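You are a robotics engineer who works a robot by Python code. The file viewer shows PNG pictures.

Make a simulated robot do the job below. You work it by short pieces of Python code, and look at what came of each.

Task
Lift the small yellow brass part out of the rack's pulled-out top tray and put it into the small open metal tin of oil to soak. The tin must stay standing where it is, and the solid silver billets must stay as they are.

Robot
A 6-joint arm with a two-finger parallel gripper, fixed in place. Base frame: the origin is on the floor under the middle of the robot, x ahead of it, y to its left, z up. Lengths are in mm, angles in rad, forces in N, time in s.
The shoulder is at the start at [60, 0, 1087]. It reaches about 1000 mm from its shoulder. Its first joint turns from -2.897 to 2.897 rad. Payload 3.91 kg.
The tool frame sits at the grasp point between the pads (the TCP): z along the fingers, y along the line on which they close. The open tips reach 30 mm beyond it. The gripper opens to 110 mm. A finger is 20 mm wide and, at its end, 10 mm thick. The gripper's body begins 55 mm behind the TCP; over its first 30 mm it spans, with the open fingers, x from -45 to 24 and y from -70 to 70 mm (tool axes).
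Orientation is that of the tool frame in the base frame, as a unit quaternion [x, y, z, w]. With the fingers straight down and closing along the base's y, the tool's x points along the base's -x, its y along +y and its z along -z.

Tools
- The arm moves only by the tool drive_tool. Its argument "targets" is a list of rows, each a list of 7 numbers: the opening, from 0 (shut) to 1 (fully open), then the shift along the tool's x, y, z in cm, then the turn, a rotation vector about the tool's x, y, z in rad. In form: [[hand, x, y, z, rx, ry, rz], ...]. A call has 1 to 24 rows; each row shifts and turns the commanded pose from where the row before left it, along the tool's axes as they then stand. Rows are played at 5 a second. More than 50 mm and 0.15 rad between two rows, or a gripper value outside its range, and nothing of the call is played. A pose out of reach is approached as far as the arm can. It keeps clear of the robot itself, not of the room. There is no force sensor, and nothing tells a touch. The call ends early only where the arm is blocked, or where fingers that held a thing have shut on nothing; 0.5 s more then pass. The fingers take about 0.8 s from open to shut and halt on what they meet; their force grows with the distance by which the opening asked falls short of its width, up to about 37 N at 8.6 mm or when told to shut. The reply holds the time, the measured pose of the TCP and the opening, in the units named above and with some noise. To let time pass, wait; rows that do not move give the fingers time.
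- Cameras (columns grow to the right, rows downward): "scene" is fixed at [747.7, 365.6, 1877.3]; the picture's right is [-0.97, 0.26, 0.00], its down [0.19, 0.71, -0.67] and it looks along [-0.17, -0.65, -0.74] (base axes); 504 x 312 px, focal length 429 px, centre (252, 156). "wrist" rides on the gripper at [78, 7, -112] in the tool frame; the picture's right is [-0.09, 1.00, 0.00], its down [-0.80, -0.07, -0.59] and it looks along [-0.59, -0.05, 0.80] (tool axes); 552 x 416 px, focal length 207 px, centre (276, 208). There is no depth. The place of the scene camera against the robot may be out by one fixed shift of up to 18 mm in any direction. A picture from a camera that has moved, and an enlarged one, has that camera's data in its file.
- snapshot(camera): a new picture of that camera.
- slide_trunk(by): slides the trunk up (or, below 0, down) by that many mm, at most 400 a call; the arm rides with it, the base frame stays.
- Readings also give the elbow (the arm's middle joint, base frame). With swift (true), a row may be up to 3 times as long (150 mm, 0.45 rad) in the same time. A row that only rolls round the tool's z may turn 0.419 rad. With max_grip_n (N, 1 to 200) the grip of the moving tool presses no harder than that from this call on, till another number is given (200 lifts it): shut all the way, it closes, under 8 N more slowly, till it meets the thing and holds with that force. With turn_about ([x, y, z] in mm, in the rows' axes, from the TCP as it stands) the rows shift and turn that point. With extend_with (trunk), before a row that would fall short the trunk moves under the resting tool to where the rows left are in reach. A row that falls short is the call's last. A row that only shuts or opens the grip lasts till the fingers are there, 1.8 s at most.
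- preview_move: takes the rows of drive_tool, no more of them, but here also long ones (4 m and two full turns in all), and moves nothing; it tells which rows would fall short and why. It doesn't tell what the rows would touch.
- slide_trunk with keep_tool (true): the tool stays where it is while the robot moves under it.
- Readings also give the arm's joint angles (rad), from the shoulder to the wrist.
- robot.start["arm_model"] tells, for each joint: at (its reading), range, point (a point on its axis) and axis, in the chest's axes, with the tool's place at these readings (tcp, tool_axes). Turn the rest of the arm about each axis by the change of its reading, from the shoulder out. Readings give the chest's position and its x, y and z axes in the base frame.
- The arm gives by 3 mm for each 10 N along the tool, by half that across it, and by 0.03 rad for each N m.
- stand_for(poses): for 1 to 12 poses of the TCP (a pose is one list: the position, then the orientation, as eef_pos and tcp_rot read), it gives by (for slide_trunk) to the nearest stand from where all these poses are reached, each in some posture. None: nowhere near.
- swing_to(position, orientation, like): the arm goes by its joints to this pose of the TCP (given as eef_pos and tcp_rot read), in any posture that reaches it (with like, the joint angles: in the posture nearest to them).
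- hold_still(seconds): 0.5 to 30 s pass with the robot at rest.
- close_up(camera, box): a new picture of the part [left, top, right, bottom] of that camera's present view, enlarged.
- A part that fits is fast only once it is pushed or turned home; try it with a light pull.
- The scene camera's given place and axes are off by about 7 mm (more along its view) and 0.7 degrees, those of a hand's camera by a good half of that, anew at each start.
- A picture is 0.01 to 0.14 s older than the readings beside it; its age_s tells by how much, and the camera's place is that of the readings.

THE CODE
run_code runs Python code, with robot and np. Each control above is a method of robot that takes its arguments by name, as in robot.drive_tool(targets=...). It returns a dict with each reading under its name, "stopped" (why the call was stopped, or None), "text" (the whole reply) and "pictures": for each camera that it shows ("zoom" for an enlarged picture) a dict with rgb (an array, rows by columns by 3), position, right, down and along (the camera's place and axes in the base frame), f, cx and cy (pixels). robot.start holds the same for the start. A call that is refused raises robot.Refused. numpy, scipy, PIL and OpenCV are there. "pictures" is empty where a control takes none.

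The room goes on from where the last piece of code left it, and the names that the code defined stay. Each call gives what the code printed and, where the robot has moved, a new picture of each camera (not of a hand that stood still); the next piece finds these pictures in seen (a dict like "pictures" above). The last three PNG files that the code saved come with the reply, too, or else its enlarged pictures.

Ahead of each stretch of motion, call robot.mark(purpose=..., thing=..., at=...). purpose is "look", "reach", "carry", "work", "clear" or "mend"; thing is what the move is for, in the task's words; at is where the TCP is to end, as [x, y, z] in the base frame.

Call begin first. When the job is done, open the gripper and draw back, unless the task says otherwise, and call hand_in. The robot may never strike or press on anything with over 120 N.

Request:
begin()

```text
The code runs in /workdir/runs/start0.
time_s: 0.0
eef_pos: [304.0, -191.0, 1422.2]
tcp_rot: [-0.001, 1.0, -0.001, 0.002]
gripper_width: 110.0
joint angles: [0.447, 0.012, 0.0, 1.115, -0.003, 2.011, -0.45]
elbow: [19.9, 19.2, 1517.1]
trunk travel left (down, up): [-502.0, 38.0]
chest position: [0.3, -0.2, 1088.2]
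chest axes: [[1.0, -0.0002, 0.0], [0.0002, 1.0, 0.0003], [0.0, -0.0003, 1.0]]
at 0 s; pictures: scene, wrist
```

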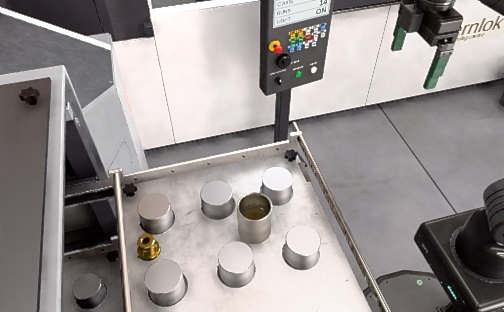

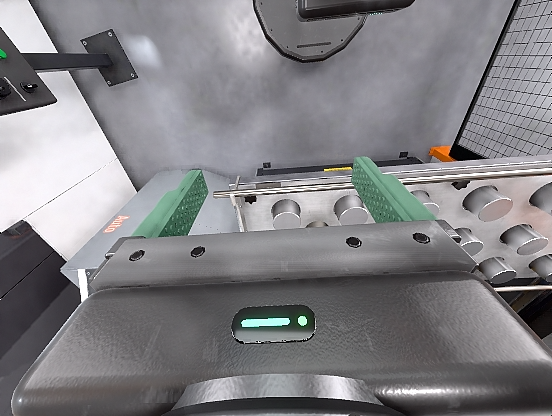

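```python
import numpy as np, json
from PIL import Image
s=robot.start
print(s.keys())
print(s['arm_model'])
for k,p in s['pictures'].items():
    print(k,{a:b for a,b in p.items() if a!='rgb'})
z1=robot.close_up(camera='scene',box=[110,150,350,312])
z2=robot.close_up(camera='scene',box=[110,215,190,275])
z3=robot.close_up(camera='scene',box=[215,185,295,250])
for z in (z1,z2,z3):
    p=z['pictures']['zoom'];print(p['rgb'].shape,{a:b for a,b in p.items() if a!='rgb'})
```

```text
dict_keys(['stopped', 'text', 'time_s', 'eef_pos', 'tcp_rot', 'gripper_width', 'joint angles', 'elbow', 'trunk travel left (down, up)', 'chest position', 'chest axes', 'pictures', 'arm_model'])
{'at': [0.4468, 0.01169, 0.0, 1.11544, -0.00297, 2.00992, -0.44995], 'range': [[-2.86234, 2.86234], [-1.46608, 2.05949], [0.0, 0.0], [0.03491, 2.6529], [-2.86234, 2.86234], [-2.00713, 2.00713], [-3.00197, 3.00197]], 'point': [[60.0, 0.3, -179.9], [60.0, 0.4, 0.1], [61.4, -0.2, 129.1], [19.5, 19.9, 430.7], [132.7, -34.3, 435.0], [303.9, -188.5, 540.3], [304.1, -188.8, 470.3]], 'axis': [[0.0, -0.0003, -1.0], [0.4321, 0.9018, -0.0003], [0.0, 0.0, 0.0], [0.4321, 0.9018, -0.0003], [0.8145, -0.3902, 0.4293], [0.4332, 0.9013, -0.0029], [0.0028, -0.0046, -1.0]], 'slides': [False, False, False, False, False, False, False], 'tcp': [304.5, -189.4, 335.3], 'tool_axes': [[-1.0, -0.0019, -0.0028], [-0.0019, 1.0, -0.0046], [0.0028, -0.0046, -1.0]]}
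scene {'position': array([ 747.7,  365.6, 1877.3]), 'right': array([-0.9662,  0.2579,  0.    ]), 'down': array([ 0.1904,  0.7134, -0.6744]), 'along': array([-0.1739, -0.6516, -0.7384]), 'f': 428.6, 'cx': 252.0, 'cy': 156.0, 'age_s': 0.049}
wrist {'position': array([ 223.6, -182.5, 1531.8]), 'right': array([ 0.0857,  0.9964, -0.0031]), 'down': array([ 0.7988, -0.0668,  0.5979]), 'along': array([ 0.5955, -0.0537, -0.8016]), 'f': 207.1, 'cx': 276.0, 'cy': 208.0, 'age_s': 0.044}
(312, 504, 3) {'position': array([ 747.7,  365.6, 1877.3]), 'right': array([-0.9662,  0.2579,  0.    ]), 'down': array([ 0.1904,  0.7134, -0.6744]), 'along': array([-0.1739, -0.6516, -0.7384]), 'f': 825.5, 'cx': 294.4, 'cy': 11.6, 'age_s': 0.049}
(312, 504, 3) {'position': array([ 747.7,  365.6, 1877.3]), 'right': array([-0.9662,  0.2579,  0.    ]), 'down': array([ 0.1904,  0.7134, -0.6744]), 'along': array([-0.1739, -0.6516, -0.7384]), 'f': 2228.8, 'cx': 782.4, 'cy': -306.8, 'age_s': 0.049}
(312, 504, 3) {'position': array([ 747.7,  365.6, 1877.3]), 'right': array([-0.9662,  0.2579,  0.    ]), 'down': array([ 0.1904,  0.7134, -0.6744]), 'along': array([-0.1739, -0.6516, -0.7384]), 'f': 2057.3, 'cx': 237.6, 'cy': -139.2, 'age_s': 0.049}
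at 0 s; pictures: 002_zoom.png, 003_zoom.png, 004_zoom.png
```

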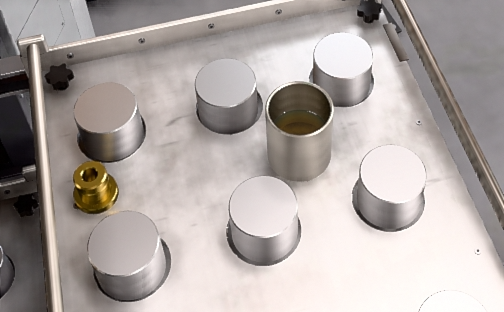

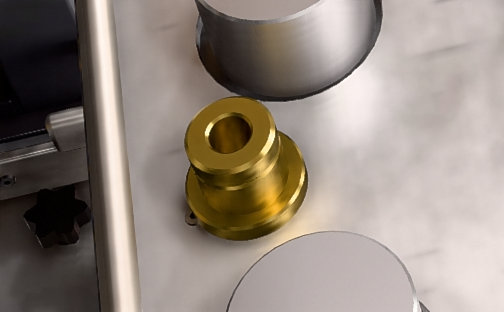

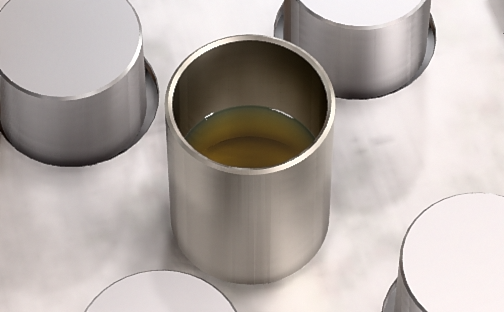

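```python
Z={}
Z['tray']=z1['pictures']['zoom'];Z['part']=z2['pictures']['zoom'];Z['tin']=z3['pictures']['zoom']
def cu(name,cam,box):
    Z[name]=robot.close_up(camera=cam,box=box)['pictures']['zoom']
    p=Z[name];print(name,p['rgb'].shape,p['f'],p['cx'],p['cy'])
    return p
cu('w1','wrist',[205,150,385,270])
cu('w2','wrist',[392,160,552,300])
cu('s1','scene',[230,115,330,205])
```

```text
w1 (416, 552, 3) 635.2 217.7 201.9
w2 (416, 552, 3) 615.5 -268.1 142.6
s1 (312, 504, 3) 1485.8 154.9 142.1
at 0 s; pictures: 005_zoom.png, 006_zoom.png, 007_zoom.png
```

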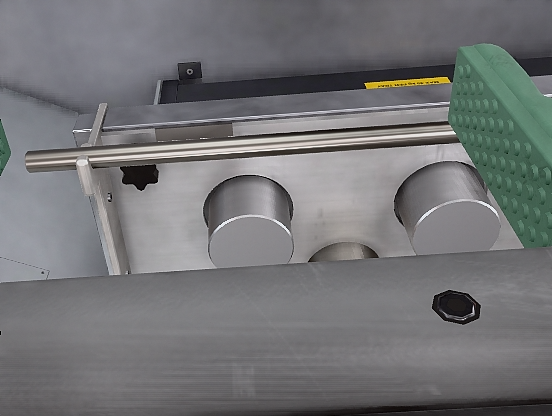

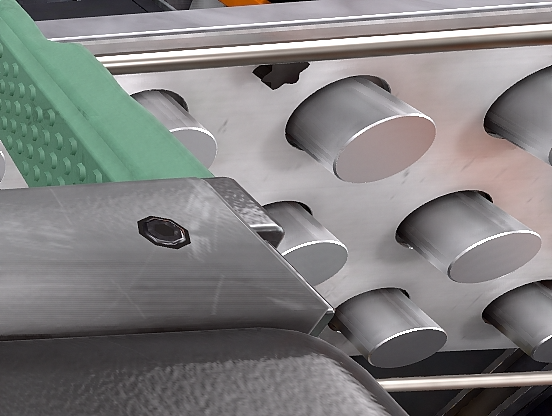

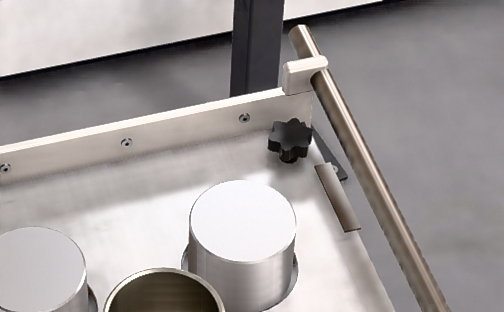

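```python
def ray(p,u,v):
    d=np.array(p['along'])+np.array(p['right'])*(u-p['cx'])/p['f']+np.array(p['down'])*(v-p['cy'])/p['f']
    return np.array(p['position'],float),d/np.linalg.norm(d)
def tri(*rs):
    A=np.zeros((3,3));b=np.zeros(3)
    for o,d in rs:
        M=np.eye(3)-np.outer(d,d);A+=M;b+=M@o
    x=np.linalg.solve(A,b)
    return x.round(1),[round(float(np.linalg.norm(np.cross(x-o,d))),1) for o,d in rs]
def onz(p,u,v,z):
    o,d=ray(p,u,v);return o+d*(z-o[2])/d[2]
def proj(p,X):
    d=np.array(X,float)-p['position'];w=d@p['along']
    return np.stack([p['cx']+p['f']*(d@p['right'])/w,p['cy']+p['f']*(d@p['down'])/w],-1)
print('knob',tri(ray(Z['s1'],290,134),ray(Z['w1'],140,177)))
print('rail end',tri(ray(Z['s1'],298,30),ray(Z['w1'],28,161)))
print('billet top',tri(ray(Z['s1'],242.5,220),ray(Z['w1'],251,243)))
print('billet2 top',tri(ray(Z['tray'],392.5,173),ray(Z['w1'],456,229)))
```

```text
knob (array([ 485. , -264.7, 1143.5]), [0.9, 0.9])
rail end (array([ 454.4, -338.4, 1162. ]), [3.2, 3.2])
billet top (array([ 542.3, -186.9, 1160.7]), [2.1, 2.1])
billet2 top (array([ 540.3,  -31. , 1160.1]), [0.3, 0.3])
at 0 s; pictures: none, as the robot has not moved
```

```python
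from scipy.optimize import least_squares
import cv2
def circ(p,pts,z):
    P=np.array([onz(p,u,v,z)[:2] for u,v in pts])
    A=np.c_[2*P,np.ones(len(P))];c=np.linalg.lstsq(A,(P**2).sum(1),rcond=None)[0]
    r=np.sqrt(c[2]+c[0]**2+c[1]**2)
    return c[:2].round(1),round(r,1),round(float(np.std(np.linalg.norm(P-c[:2],axis=1))),2)
def save(p,name,sc=2,circles=[],pts=[]):
    im=cv2.resize(p['rgb'],None,fx=sc,fy=sc,interpolation=cv2.INTER_CUBIC).copy()
    for (x,y,z,r) in circles:
        t=np.linspace(0,2*np.pi,48,endpoint=False)
        q=proj(p,np.c_[x+r*np.cos(t),y+r*np.sin(t),z+0*t])*sc
        for a in q: cv2.circle(im,(int(a[0]),int(a[1])),1,(255,0,0),-1)
    for X in pts:
        a=proj(p,X)*sc;cv2.drawMarker(im,(int(a[0]),int(a[1])),(0,0,255),cv2.MARKER_CROSS,10)
    Image.fromarray(im).save(name)
cu('part6','scene',[120,228,178,264])
cu('tin6','scene',[210,188,300,248])
save(Z['part6'],'a.png');save(Z['tin6'],'b.png');save(Z['w1'],'c.png')
for z in (1105,1110,1115,1120,1125):
    print(z,circ(Z['w1'],[(204,212),(212,190),(228,179),(248,175),(275,182),(289,196),(293,212)],z),circ(Z['s1'],[(181,262),(186,246),(298,270),(293,290),(278,303),(258,311)],z))
```

```text
part6 (312, 504, 3) 3714.6 1144.7 -624.0
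tin6 (312, 504, 3) 2228.8 236.4 -166.4
1105 (array([ 553.2, -186.3]), np.float64(37.7), 0.27) (array([ 540.3, -196.2]), np.float64(38.5), 0.35)
1110 (array([ 549.4, -186.3]), np.float64(37.3), 0.27) (array([ 541.6, -192.6]), np.float64(38.2), 0.35)
1115 (array([ 545.5, -186.2]), np.float64(36.8), 0.27) (array([ 542.9, -188.9]), np.float64(38.0), 0.35)
1120 (array([ 541.6, -186.2]), np.float64(36.4), 0.26) (array([ 544.3, -185.3]), np.float64(37.7), 0.34)
1125 (array([ 537.8, -186.1]), np.float64(35.9), 0.26) (array([ 545.6, -181.7]), np.float64(37.5), 0.34)
at 0 s; pictures: a.png, b.png, c.png
```

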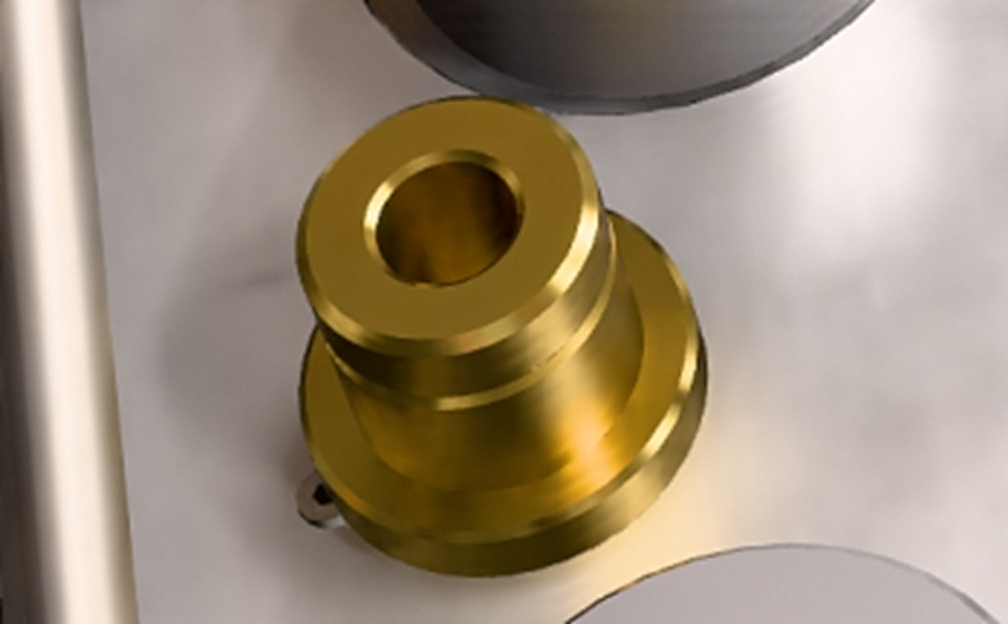

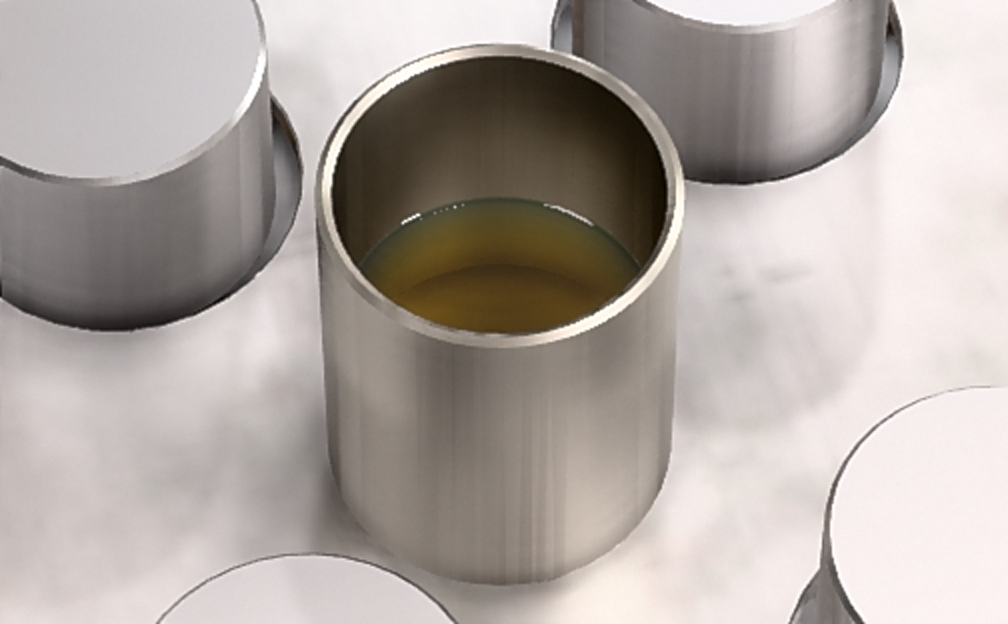

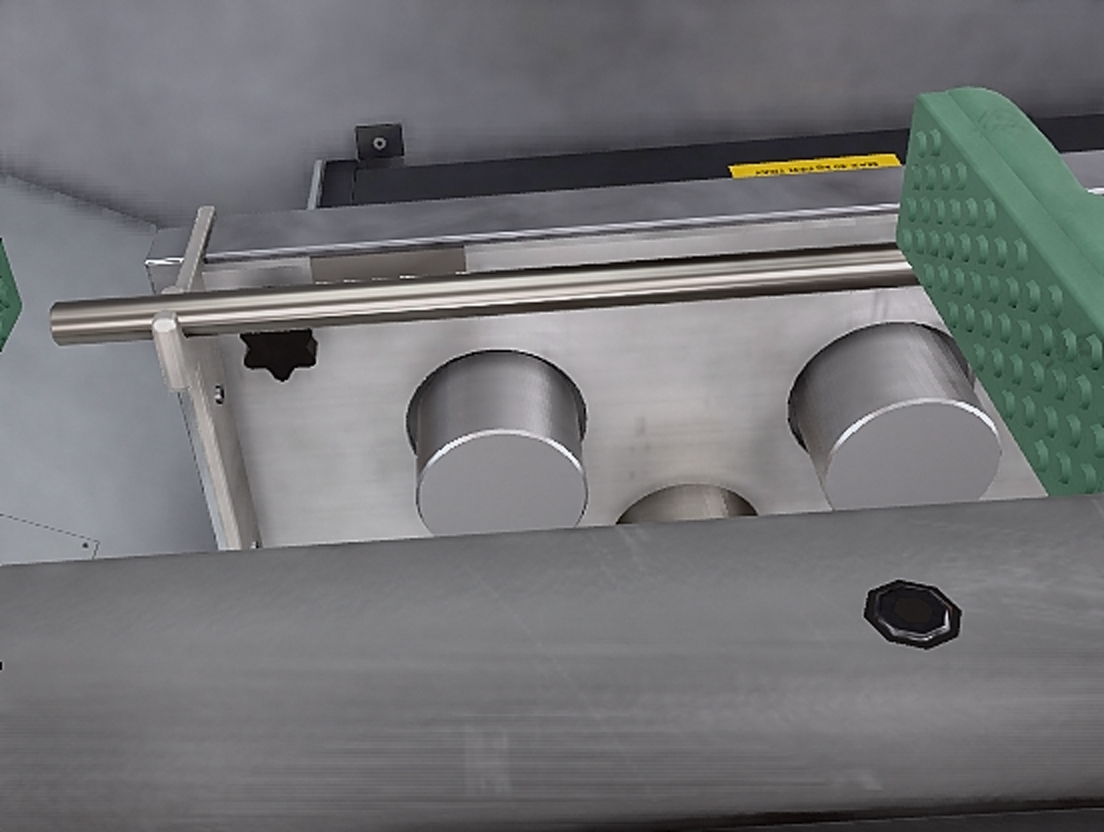

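```python
h=lambda L:[(a/2,b/2) for a,b in L]
ZT=1118
print('part base',circ(Z['part6'],h([(345,525),(400,560),(480,576),(560,563),(640,515),(690,450),(708,385)]),ZT))
for z in (1124,1126,1128): print(' flange top',z,circ(Z['part6'],h([(300,400),(312,465),(370,525),(460,545),(560,527),(650,470),(698,380),(690,290),(650,232),(612,210)]),z))
for z in (1145,1150,1155,1160): print(' top',z,circ(Z['part6'],h([(296,250),(325,330),(420,357),(520,335),(580,280),(602,205),(560,125),(470,96),(380,122),(320,180)]),z))
print('tin base',circ(Z['tin6'],h([(330,475),(360,530),(420,570),(500,585),(580,570),(640,525),(670,465)]),ZT))
for z in (1180,1190,1195,1200): print(' top',z,circ(Z['tin6'],h([(315,195),(350,285),(420,333),(500,348),(600,325),(660,270),(686,190),(650,110),(580,58),(500,43),(410,62),(345,115)]),z), circ(Z['tin6'],h([(333,195),(500,333),(668,190),(500,56)]),z))
for nm,uv in dict(a=(105,107),b=(225,82),c=(343,57),d=(124,243),e=(263,205),f=(392.5,173)).items(): print(nm,onz(Z['tray'],*uv,1160).round(1))
print(circ(Z['tray'],[(87,248),(124,210),(160,238),(122,276)],1160))
print('rail', [onz(Z['tray'],*uv,1162).round(1) for uv in [(34,50),(55,305)]])
```

```text
part base (array([ 833. , -109.2]), np.float64(22.7), 0.12)
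 flange top 1124 (array([ 832.9, -109.8]), np.float64(22.8), 0.21)
 flange top 1126 (array([ 832.7, -108.5]), np.float64(22.8), 0.21)
 flange top 1128 (array([ 832.5, -107.3]), np.float64(22.7), 0.21)
 top 1145 (array([ 834.4, -116.1]), np.float64(17.1), 0.25)
 top 1150 (array([ 833.8, -112.8]), np.float64(17.0), 0.25)
 top 1155 (array([ 833.2, -109.5]), np.float64(16.9), 0.25)
 top 1160 (array([ 832.6, -106.2]), np.float64(16.7), 0.25)
tin base (array([ 617.3, -103.4]), np.float64(34.9), 0.17)
 top 1180 (array([ 613.5, -117.1]), np.float64(35.5), 0.24) (array([ 613.3, -117.2]), np.float64(32.2), 0.17)
 top 1190 (array([ 615.4, -110.2]), np.float64(35.0), 0.24) (array([ 615.3, -110.3]), np.float64(31.8), 0.17)
 top 1195 (array([ 616.4, -106.8]), np.float64(34.7), 0.24) (array([ 616.2, -106.9]), np.float64(31.5), 0.17)
 top 1200 (array([ 617.3, -103.3]), np.float64(34.5), 0.24) (array([ 617.2, -103.4]), np.float64(31.3), 0.17)
a [ 809.  -186.5 1160. ]
b [ 678.8 -186.3 1160. ]
c [ 543.9 -186.8 1160. ]
d [ 808.7  -24.9 1160. ]
e [ 673.6  -29.9 1160. ]
f [ 540.4  -31.2 1160. ]
(array([808.9, -26. ]), np.float64(33.7), 0.15)
rail [array([ 877.6, -284.7, 1162. ]), array([ 874.9,   19.8, 1162. ])]
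at 0 s; pictures: none, as the robot has not moved
```

```python
cu('g','scene',[370,15,480,95])
cu('wf1','wrist',[335,145,455,235])
cu('wf2','wrist',[105,160,225,250])
save(Z['g'],'a.png');save(Z['wf1'],'b.png');save(Z['wf2'],'c.png')
```

```text
g (312, 504, 3) 1671.6 -422.7 549.9
wf1 (416, 552, 3) 952.8 -271.4 290.8
wf2 (416, 552, 3) 952.8 786.6 221.8
at 0 s; pictures: a.png, b.png, c.png
```

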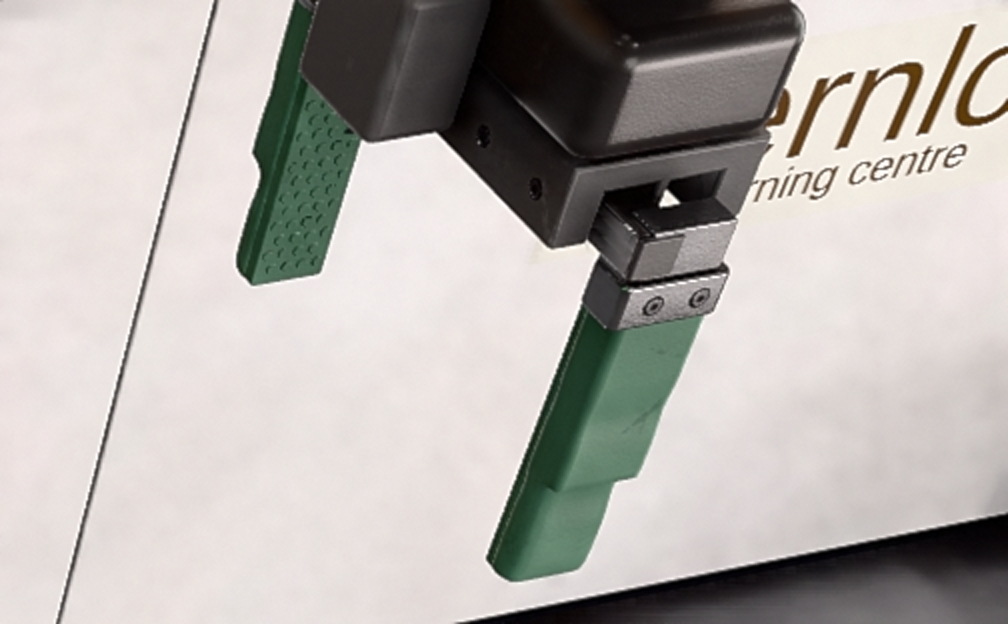

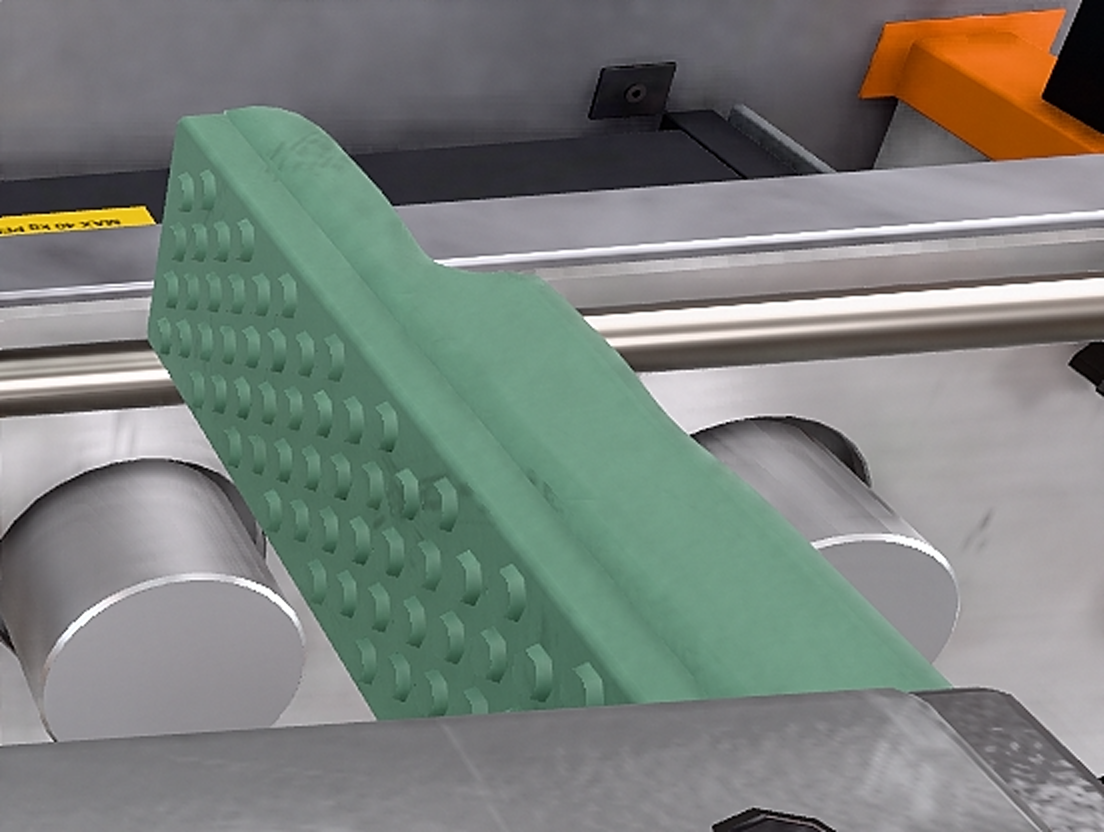

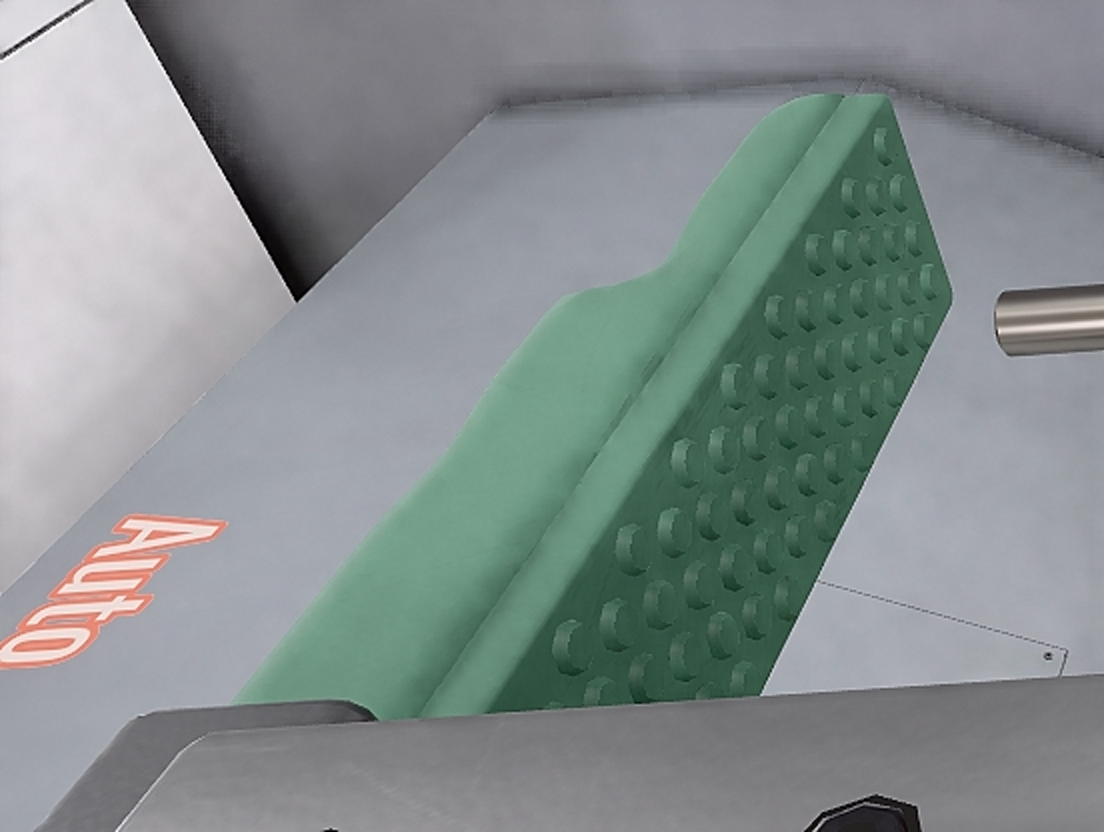

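```python
from scipy.spatial.transform import Rotation as Rot
P0=np.array(s['eef_pos']);R0=Rot.from_quat(s['tcp_rot']).as_matrix()
def toolx(p,u,v,x,P=P0,R=R0):
    o,d=ray(p,u,v);o=R.T@(o-P);d=R.T@d
    return (o+d*(x-o[0])/d[0]).round(1)
for uv in h([(180,118),(225,112),(270,107),(320,130),(380,195),(435,262),(490,272),(540,280),(620,355),(690,435),(780,510),(945,685),(640,700),(400,420)]): print(uv,toolx(Z['wf1'],*uv,10))
print('far',toolx(Z['wf1'],74,170,-10))
for uv in h([(890,97),(845,96),(800,98),(750,135),(700,205),(660,268),(570,295),(500,370),(440,465),(235,700),(480,712)]): print(uv,toolx(Z['wf2'],*uv,10))
print('far',toolx(Z['wf2'],476,150,-10))
# scene view: side face at tool x=-10
for uv in h([(252,285),(237,265),(258,180),(254,153),(270,100),(298,5)]): print('sc',uv,toolx(Z['g'],*uv,-10))
pts=[P0+R0@np.array(a) for a in [(10,55,30),(-10,55,30),(10,-55,30),(-10,-55,30),(10,65,30),(-10,65,30),(-10,-65,30)]]
save(Z['g'],'a.png',pts=pts)
# oil level
for z in (1125,1135,1145,1150,1155,1160):
    print(z,[round(float(np.linalg.norm(onz(Z['tin6'],*uv,z)[:2]-[617.3,-103.4])),1) for uv in h([(500,197),(362,265),(640,262),(500,265),(400,300),(615,300)])])
```

```text
(90.0, 59.0) [10.  63.9 44.3]
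(112.5, 56.0) [10.  67.8 44.7]
(135.0, 53.5) [10.  71.7 45. ]
(160.0, 65.0) [10.  74.  39.7]
(190.0, 97.5) [10.  74.1 27.2]
(217.5, 131.0) [10.  73.8 15.9]
(245.0, 136.0) [10.  76.8 13.8]
(270.0, 140.0) [10.  79.6 12.1]
(310.0, 177.5) [10.  80.   1.3]
(345.0, 217.5) [10.  79.5 -8.6]
(390.0, 255.0) [ 10.   80.4 -17. ]
(472.5, 342.5) [ 10.   80.  -33.2]
(320.0, 350.0) [ 10.   64.8 -32.8]
(200.0, 210.0) [10.  63.3 -4.6]
far [-10.   63.   41.6]
(445.0, 48.5) [ 10.  -58.6  43.7]
(422.5, 48.0) [ 10.  -63.   44.7]
(400.0, 49.0) [ 10.  -67.2  45. ]
(375.0, 67.5) [ 10.  -69.4  38.3]
(350.0, 102.5) [ 10.  -69.1  26. ]
(330.0, 134.0) [ 10.  -68.5  16.1]
(285.0, 147.5) [ 10.  -74.3  13. ]
(250.0, 185.0) [ 10.  -75.1   3. ]
(220.0, 232.5) [ 10.  -73.9  -8.5]
(117.5, 350.0) [ 10.  -75.1 -30.7]
(240.0, 356.0) [ 10.  -59.4 -33.1]
far [-10.  -58.2  41.7]
sc (126.0, 142.5) [-10.  -41.    8.1]
sc (118.5, 132.5) [-10.  -49.    7.6]
sc (129.0, 90.0) [-10.  -50.2 -15.2]
sc (127.0, 76.5) [-10.  -54.6 -19.8]
sc (135.0, 50.0) [-10.  -54.2 -34.1]
sc (149.0, 2.5) [-10.  -53.7 -58.7]
1125 [52.4, 45.0, 46.4, 35.5, 33.4, 35.9]
1135 [45.2, 39.5, 40.9, 28.5, 28.1, 30.8]
1145 [38.1, 34.6, 35.9, 21.6, 23.5, 26.5]
1150 [34.5, 32.4, 33.6, 18.1, 21.7, 24.8]
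1155 [30.9, 30.5, 31.6, 14.7, 20.3, 23.5]
1160 [27.3, 28.8, 29.9, 11.2, 19.3, 22.6]
at 0 s; pictures: a.png
```

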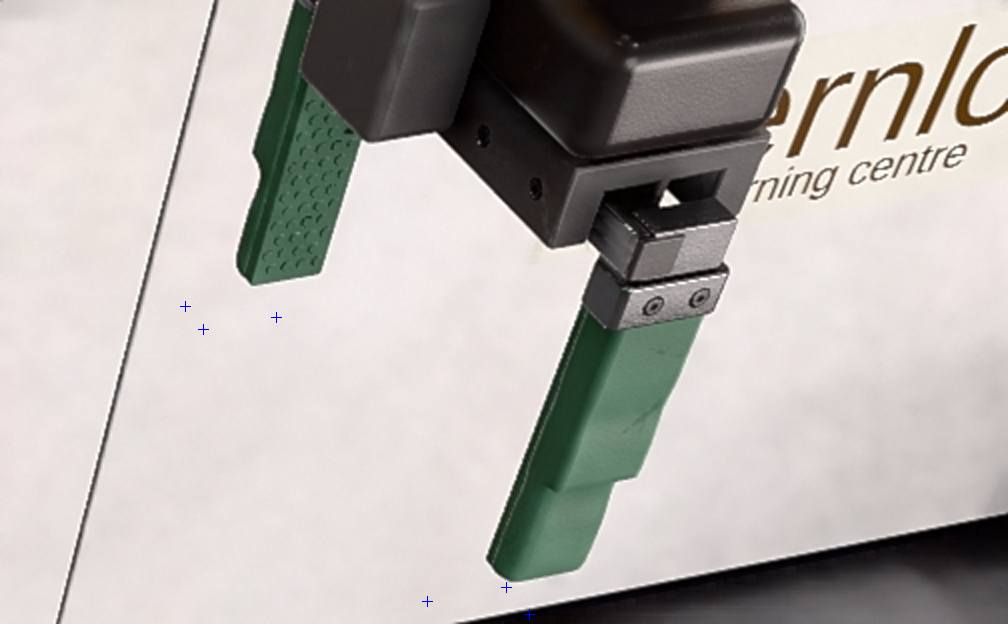

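```python
def corr(p,c):
    # c: shift in the camera's axes (3), rotation vector in camera's axes (3)
    M=np.c_[p['right'],p['down'],p['along']]
    M2=M@Rot.from_rotvec(c[3:6]).as_matrix()
    q=dict(p);q['position']=np.array(p['position'])+M@c[:3];q['right'],q['down'],q['along']=M2.T
    return q
T=lambda a:P0+R0@np.array(a,float)
fing=[('wf1','w',(178/2,115/2),(10,55,30)),('wf1','w',(147/2,340/2),(-10,55,30)),('wf2','w',(891/2,94/2),(10,-55,30)),('wf2','w',(953/2,300/2),(-10,-55,30)),
      ('g','s',(252/2,286/2),(-10,-55,30)),('g','s',(321/2,274/2),(10,-55,30)),('g','s',(485/2,560/2),(-10,55,30))]
com=[[('s1','s',(290,134)),('w1','w',(140,177))],[('s1','s',(242.5,220)),('w1','w',(251,243))],[('tray','s',(392.5,173)),('w1','w',(456,229))]]
def res(x):
    c={'w':x[:6],'s':x[6:12]};r=[]
    r+=list(x[:3]/[3,3,5])+list(x[3:6]/0.005)+list(x[6:9]/[10,10,13])+list(x[9:12]/0.009)
    for n,k,uv,a in fing: r+=list((proj(corr(Z[n],c[k]),T(a))-uv)/3)
    for i,L in enumerate(com):
        for n,k,uv in L: r+=list((proj(corr(Z[n],c[k]),x[12+3*i:15+3*i])-uv)/1.5)
    return np.array(r)
x0=np.r_[np.zeros(12),485,-264,1143,542,-187,1160,540,-31,1160]
o=least_squares(res,x0,x_scale='jac');print(o.x.round(3),o.fun.round(1))
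cs=o.x[6:12];cw=o.x[:6];zb=o.x[17]
print(onz(corr(Z['part6'],cs),445/2,220/2,zb-5), onz(corr(Z['tin6'],cs),250,96,zb+40))
def quat(tilt,yaw=0):
    return (Rot.from_euler('z',yaw,degrees=True)*Rot.from_euler('y',-tilt,degrees=True)*Rot.from_quat([0,1,0,0]))
print(quat(15).as_matrix().round(2))
for X in (825,835,845):
  for t in (0,6,9,12,14,16,20):
    r=robot.stand_for(poses=[[X,-105,1175]+list(quat(t).as_quat())]);print(X,t,r['text'][:150].replace('\n',' '))
```

```text
[-2.411000e+00  5.083000e+00  5.817000e+00 -1.000000e-03  0.000000e+00
  1.000000e-03 -4.715000e+00  6.214000e+00  8.178000e+00 -0.000000e+00
 -6.000000e-03  5.000000e-03  4.964240e+02 -2.677350e+02  1.134787e+03
  5.539980e+02 -1.889640e+02  1.153735e+03  5.519800e+02 -3.179800e+01
  1.154209e+03] [-0.8  1.7  1.2 -0.3  0.   0.2 -0.5  0.6  0.6 -0.  -0.7  0.6 -0.  -0.2
 -0.3  0.5 -0.6 -0.4  0.8  0.6 -0.1  0.2  0.6  0.2 -0.3 -0.1 -0.5 -0.5
  0.6 -0.6  0.4  0.4 -0.5  0.5 -0.1 -0.1  0.1 -0.1]
[ 843.24578636 -112.27396607 1148.73507727] [ 627.79689465 -103.57695187 1193.73507727]
[[-0.97  0.    0.26]
 [ 0.    1.    0.  ]
 [-0.26  0.   -0.97]]
825 0 by: None
825 6 by: None
825 9 by: None
825 12 by: None
825 14 by: None
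825 16 by: None
825 20 by: None
835 0 by: None
835 6 by: None
835 9 by: None
835 12 by: None
835 14 by: None
835 16 by: None
835 20 by: None
845 0 by: None
845 6 by: None
845 9 by: None
845 12 by: None
845 14 by: None
845 16 by: None
845 20 by: None
at 0 s; pictures: scene, wrist
```

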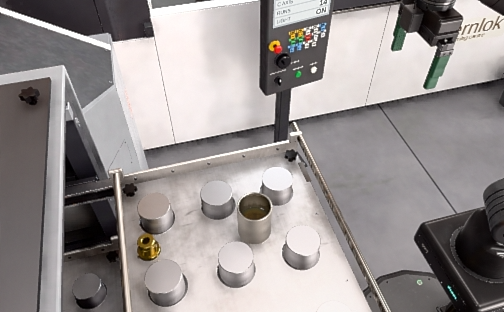

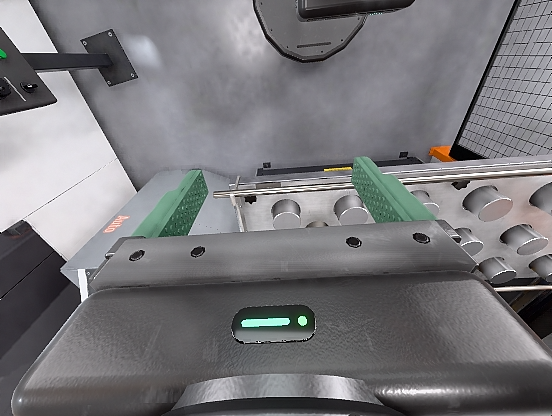

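```python
def relrow(P,R,P2,R2,g=1):
    return [g]+list(R.inv().apply(np.array(P2)-P)/10)+list((R.inv()*R2).as_rotvec())
Rs=Rot.from_quat(s['tcp_rot'])
for t in (10,15,20,22,25,28,30,35,40,45,60):
    R=quat(t);tip=np.array([843,-110,1137.]);P=tip-R.apply([0,0,30])
    r=robot.stand_for(poses=[list(P)+list(R.as_quat())])
    pv=robot.preview_move(targets=[relrow(P0,Rs,P,R)])
    print(t,P.round(),r['text'],'|',pv['text'].replace('\n',' '))
```

```text
10 [ 838. -110. 1167.] by: None | would fall short: row 1 (row 1: joint 3 at its end (1 is at the shoulder); short by 14.0 mm and 0.0 rad; no clear posture reaches the last pose from here; it does with the tool turned by [0.0, -0.524, 0.0] rad about the base axes; with extend_with the robot looks for a place from which the rows are in reach)
15 [ 835. -110. 1166.] by: None | every row is in reach
20 [ 833. -110. 1165.] by: None | every row is in reach
22 [ 832. -110. 1165.] by: None | every row is in reach
25 [ 830. -110. 1164.] by: 0.0 | every row is in reach
28 [ 829. -110. 1163.] by: 0.0 | every row is in reach
30 [ 828. -110. 1163.] by: 0.0 | every row is in reach
35 [ 826. -110. 1162.] by: 0.0 | every row is in reach
40 [ 824. -110. 1160.] by: 0.0 | every row is in reach
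45 [ 822. -110. 1158.] by: 0.0 | every row is in reach
60 [ 817. -110. 1152.] by: 0.0 | every row is in reach
at 0 s; pictures: scene, wrist
```

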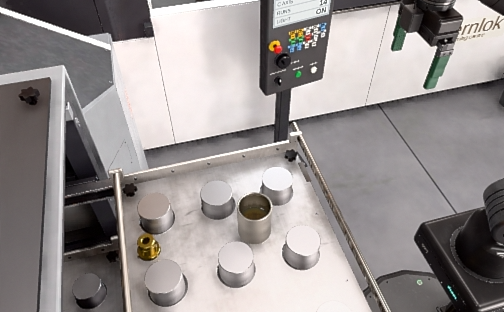

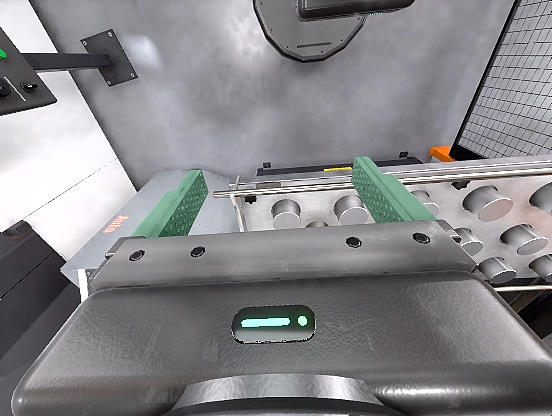

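```python
for t in (12,13,14,15,16,17,18):
  for tip in ([843,-110,1137.],[843,-110,1160.],[835,-110,1185.]):
    R=quat(t);P=np.array(tip)-R.apply([0,0,30])
    pv=robot.preview_move(targets=[relrow(P0,Rs,P,R)])
    print(t,tip,pv['text'].replace('\n',' ')[:260])
print(pv.keys())
```

```text
12 [843, -110, 1137.0] every row is in reach
12 [843, -110, 1160.0] would fall short: row 1 (row 1: joint 3 at its end (1 is at the shoulder); short by 14.0 mm and 0.0 rad; no clear posture reaches the last pose from here; it does with the tool turned by [0.0, -0.524, 0.0] rad about the base axes; with extend_with the robot lo
12 [835, -110, 1185.0] would fall short: row 1 (row 1: joint 3 at its end (1 is at the shoulder); short by 20.0 mm and 0.0 rad; no clear posture reaches the last pose from here; it does with the tool turned by [0.0, -0.524, 0.0] rad about the base axes; with extend_with the robot lo
13 [843, -110, 1137.0] every row is in reach
13 [843, -110, 1160.0] would fall short: row 1 (row 1: joint 3 at its end (1 is at the shoulder); short by 10.0 mm and 0.0 rad; no clear posture reaches the last pose from here; it does with the tool turned by [0.0, -0.524, 0.0] rad about the base axes; with extend_with the robot lo
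13 [835, -110, 1185.0] would fall short: row 1 (row 1: joint 3 at its end (1 is at the shoulder); short by 13.0 mm and 0.0 rad; no clear posture reaches the last pose from here; it does with the tool turned by [0.0, -0.524, 0.0] rad about the base axes; with extend_with the robot lo
14 [843, -110, 1137.0] every row is in reach
14 [843, -110, 1160.0] every row is in reach
14 [835, -110, 1185.0] would fall short: row 1 (row 1: joint 3 at its end (1 is at the shoulder); short by 7.0 mm and 0.0 rad; no clear posture reaches the last pose from here; it does with the tool turned by [0.367, -0.367, 0.087] rad about the base axes; with extend_with the robot
15 [843, -110, 1137.0] every row is in reach
15 [843, -110, 1160.0] every row is in reach
15 [835, -110, 1185.0] every row is in reach
16 [843, -110, 1137.0] every row is in reach
16 [843, -110, 1160.0] every row is in reach
16 [835, -110, 1185.0] every row is in reach
17 [843, -110, 1137.0] every row is in reach
17 [843, -110, 1160.0] every row is in reach
17 [835, -110, 1185.0] every row is in reach
18 [843, -110, 1137.0] every row is in reach
18 [843, -110, 1160.0] every row is in reach
18 [835, -110, 1185.0] every row is in reach
dict_keys(['stopped', 'text', 'every row is in reach', 'pictures'])
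at 0 s; pictures: scene, wrist
```

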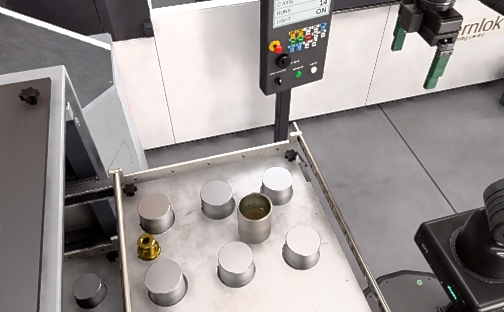

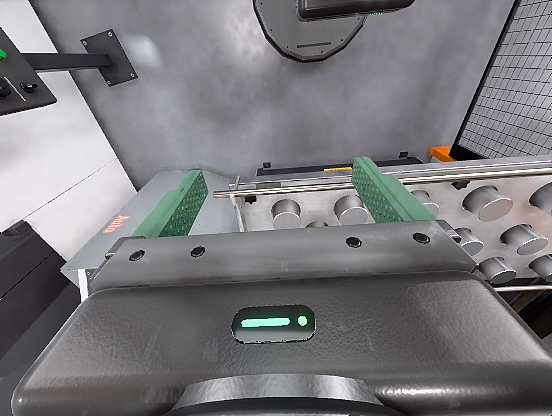

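```python
from scipy.spatial.transform import Slerp
from scipy.interpolate import CubicSpline, PchipInterpolator
cmd={'P':P0.copy(),'R':Rs,'g':1.0}
def mkrows(poses):
    P,R=cmd['P'],cmd['R'];rows=[]
    for P2,R2,g in poses:
        rows.append([float(v) for v in relrow(P,R,P2,R2,g)]);P,R=np.array(P2,float),R2
    return rows
def line(P2,R2,g2,n,ease=True):
    sl=Slerp([0,1],Rot.concatenate([cmd['R'],R2]));out=[]
    for i in range(1,n+1):
        u=i/n
        if ease: u=0.35*u+0.65*(3*u*u-2*u**3)
        u=min(u,1.0)
        out.append((cmd['P']+(np.array(P2,float)-cmd['P'])*u,sl(u),cmd['g']+(g2-cmd['g'])*u))
    return out
log=[]
def play(poses,**kw):
    r=robot.drive_tool(targets=mkrows(poses),**kw)
    cmd['P'],cmd['R'],cmd['g']=np.array(poses[-1][0],float),poses[-1][1],poses[-1][2]
    log.append(r)
    print(r['text']);print('stopped',r['stopped'],'err',(np.array(r['eef_pos'])-cmd['P']).round(1),(Rot.from_quat(r['tcp_rot'])*cmd['R'].inv()).as_rotvec().round(4))
    return r
print(robot.snapshot(camera='wrist')['text'])
robot.mark(purpose='reach',thing='small yellow brass part',at=[835,-111,1167])
r1=play(line([655,-122,1295],quat(11),52/110,12))
```

```text
taken
time_s: 3.5
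eef_pos: [654.1, -122.4, 1296.2]
tcp_rot: [0.001, 0.996, -0.001, 0.094]
gripper_width: 51.6
joint angles: [0.099, 0.6, 0.0, 0.75, 0.016, 1.6, -0.098]
elbow: [257.9, -18.2, 1470.2]
joints allow a turn about the tool's z of: [2.967, -2.793]
trunk travel left (down, up): [-502.0, 38.0]
chest position: [1.8, -1.0, 1087.3]
chest axes: [[1.0, 0.0, -0.0012], [0.0, 1.0, 0.0003], [0.0012, -0.0003, 1.0]]
stopped None err [-0.9 -0.4  1.2] [-0.0018  0.0038 -0.0022]
at 4 s; pictures: scene, wrist
```

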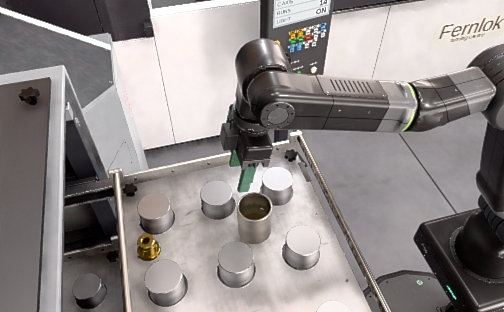

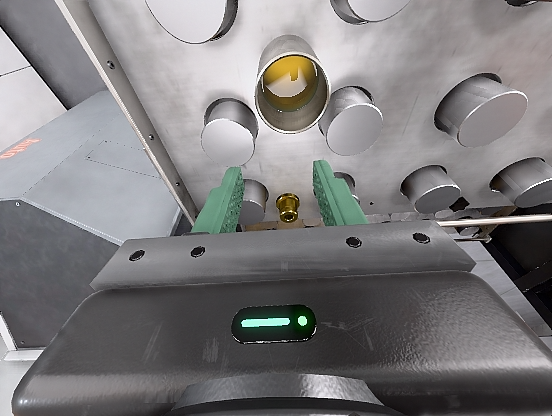

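```python
cu('A_tin','wrist',[220,28,366,138])
cu('A_f','wrist',[212,148,342,240])
cu('A_sg','scene',[205,135,295,205])
cu('A_b','wrist',[180,90,280,170])
cu('A_e','wrist',[300,80,400,160])
cu('A_r','wrist',[395,65,552,220])
cu('A_t','wrist',[135,0,245,60])
save(Z['A_tin'],'a.png');save(Z['A_f'],'b.png');save(Z['A_sg'],'c.png')
for n in ['A_tin','A_f','A_b','A_e','A_r','A_t','w1','w2','wf1','wf2']: print(n,Z[n]['position'],Z[n]['along'],Z[n]['right'])
```

```text
A_tin (416, 552, 3) 783.1 211.7 680.6
A_f (416, 552, 3) 879.5 271.8 267.4
A_sg (312, 504, 3) 1910.4 260.9 93.6
A_b (416, 552, 3) 1077.0 515.2 613.6
A_e (416, 552, 3) 1077.0 -108.8 665.6
A_r (416, 552, 3) 555.9 -188.7 383.8
A_t (416, 552, 3) 1039.4 707.6 1043.8
A_tin [ 556.  -114.6 1390.8] [ 0.7322 -0.0552 -0.6788] [0.0869 0.9961 0.0128]
A_f [ 556.  -114.6 1390.8] [ 0.7322 -0.0552 -0.6788] [0.0869 0.9961 0.0128]
A_b [ 556.  -114.6 1390.8] [ 0.7322 -0.0552 -0.6788] [0.0869 0.9961 0.0128]
A_e [ 556.  -114.6 1390.8] [ 0.7322 -0.0552 -0.6788] [0.0869 0.9961 0.0128]
A_r [ 556.  -114.6 1390.8] [ 0.7322 -0.0552 -0.6788] [0.0869 0.9961 0.0128]
A_t [ 556.  -114.6 1390.8] [ 0.7322 -0.0552 -0.6788] [0.0869 0.9961 0.0128]
w1 [ 223.6 -182.5 1531.8] [ 0.5955 -0.0537 -0.8016] [ 0.0857  0.9964 -0.0031]
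w2 [ 223.6 -182.5 1531.8] [ 0.5955 -0.0537 -0.8016] [ 0.0857  0.9964 -0.0031]
wf1 [ 223.6 -182.5 1531.8] [ 0.5955 -0.0537 -0.8016] [ 0.0857  0.9964 -0.0031]
wf2 [ 223.6 -182.5 1531.8] [ 0.5955 -0.0537 -0.8016] [ 0.0857  0.9964 -0.0031]
at 4 s; pictures: a.png, b.png, c.png
```

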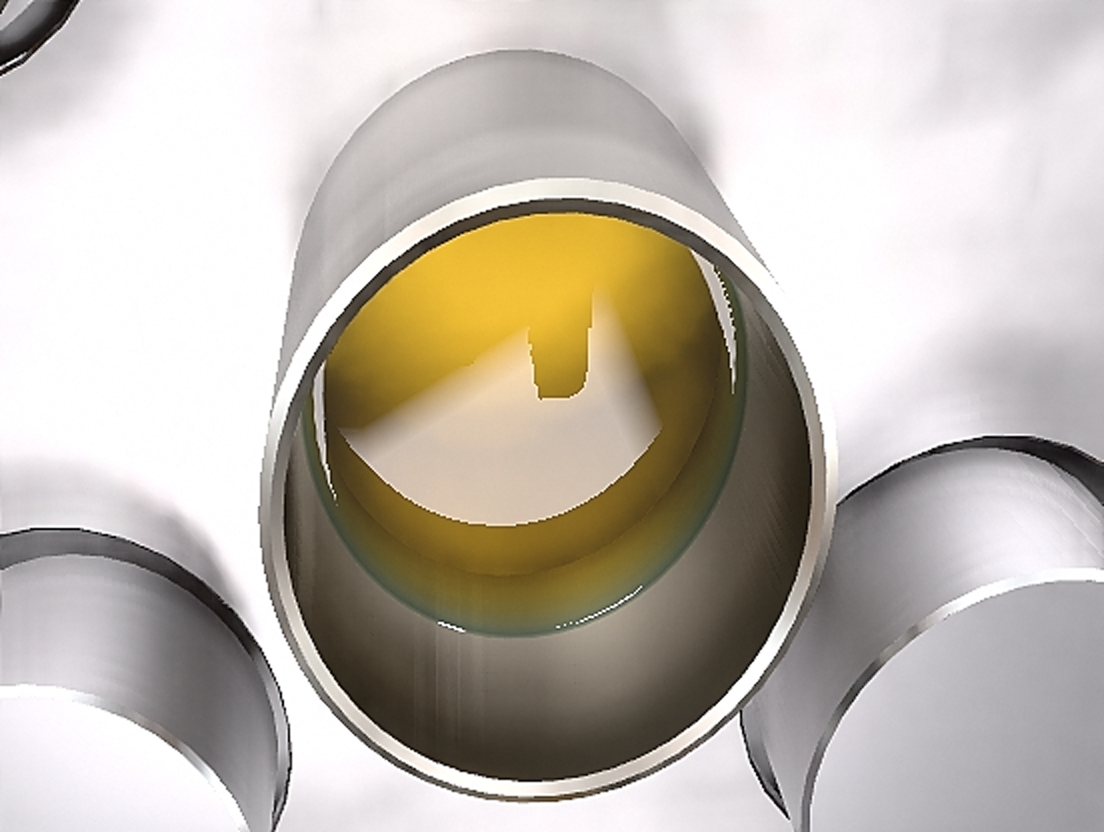

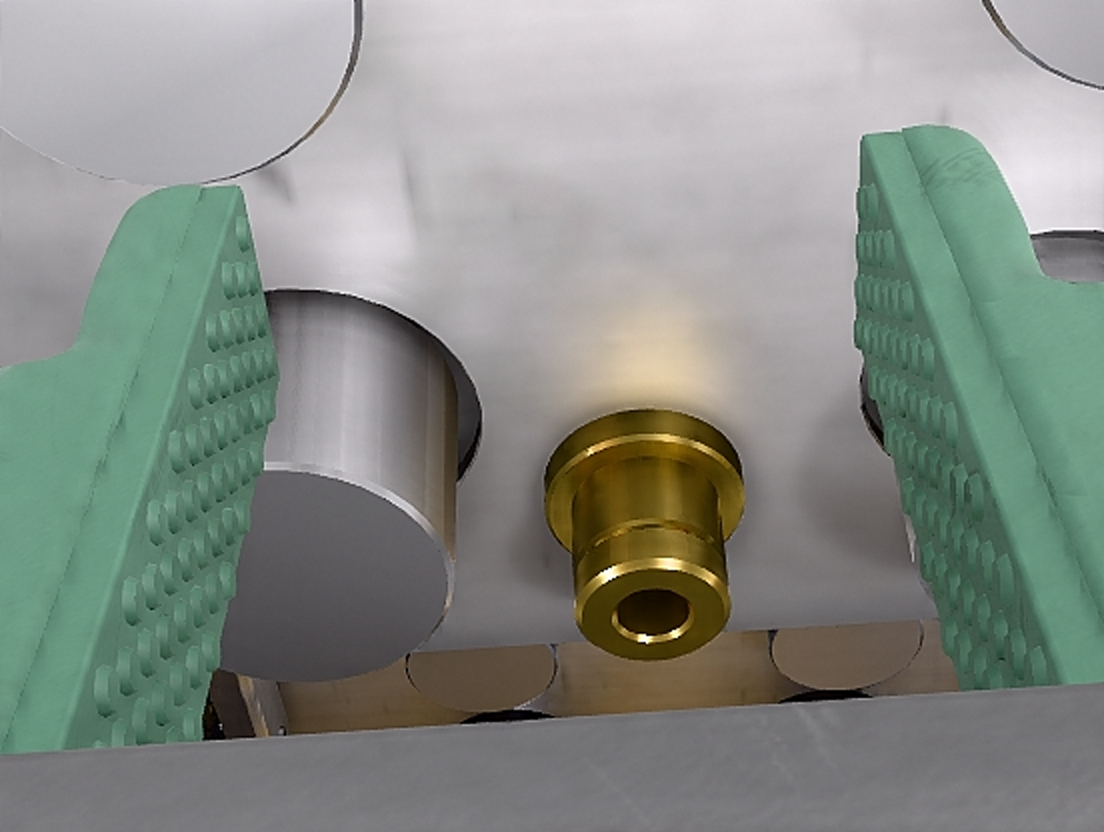

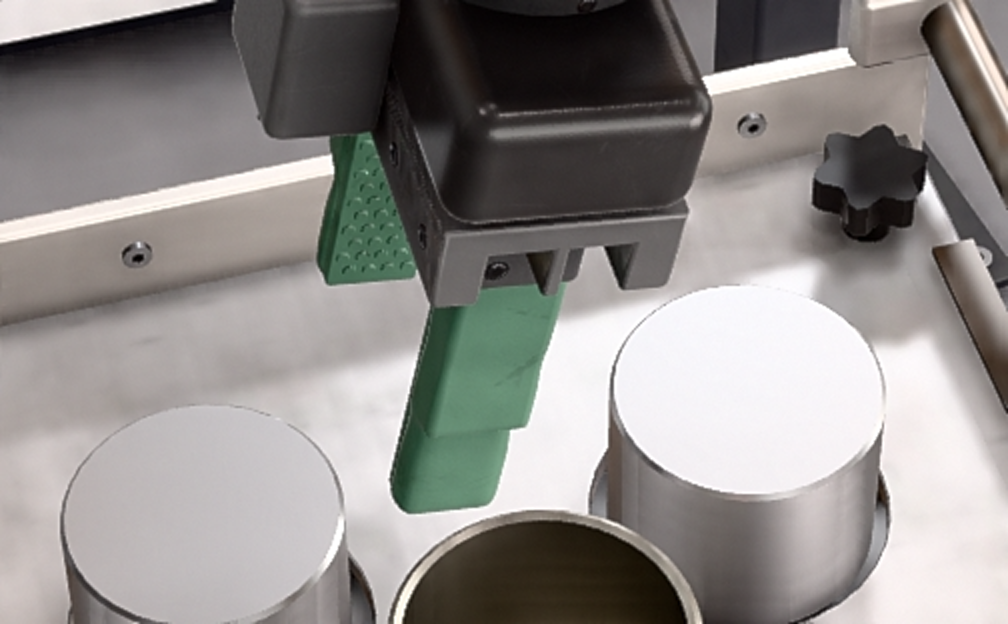

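```python
save(Z['A_b'],'a.png');save(Z['A_e'],'b.png');save(Z['tray'],'c.png')
```

```text
at 4 s; pictures: a.png, b.png, c.png
```

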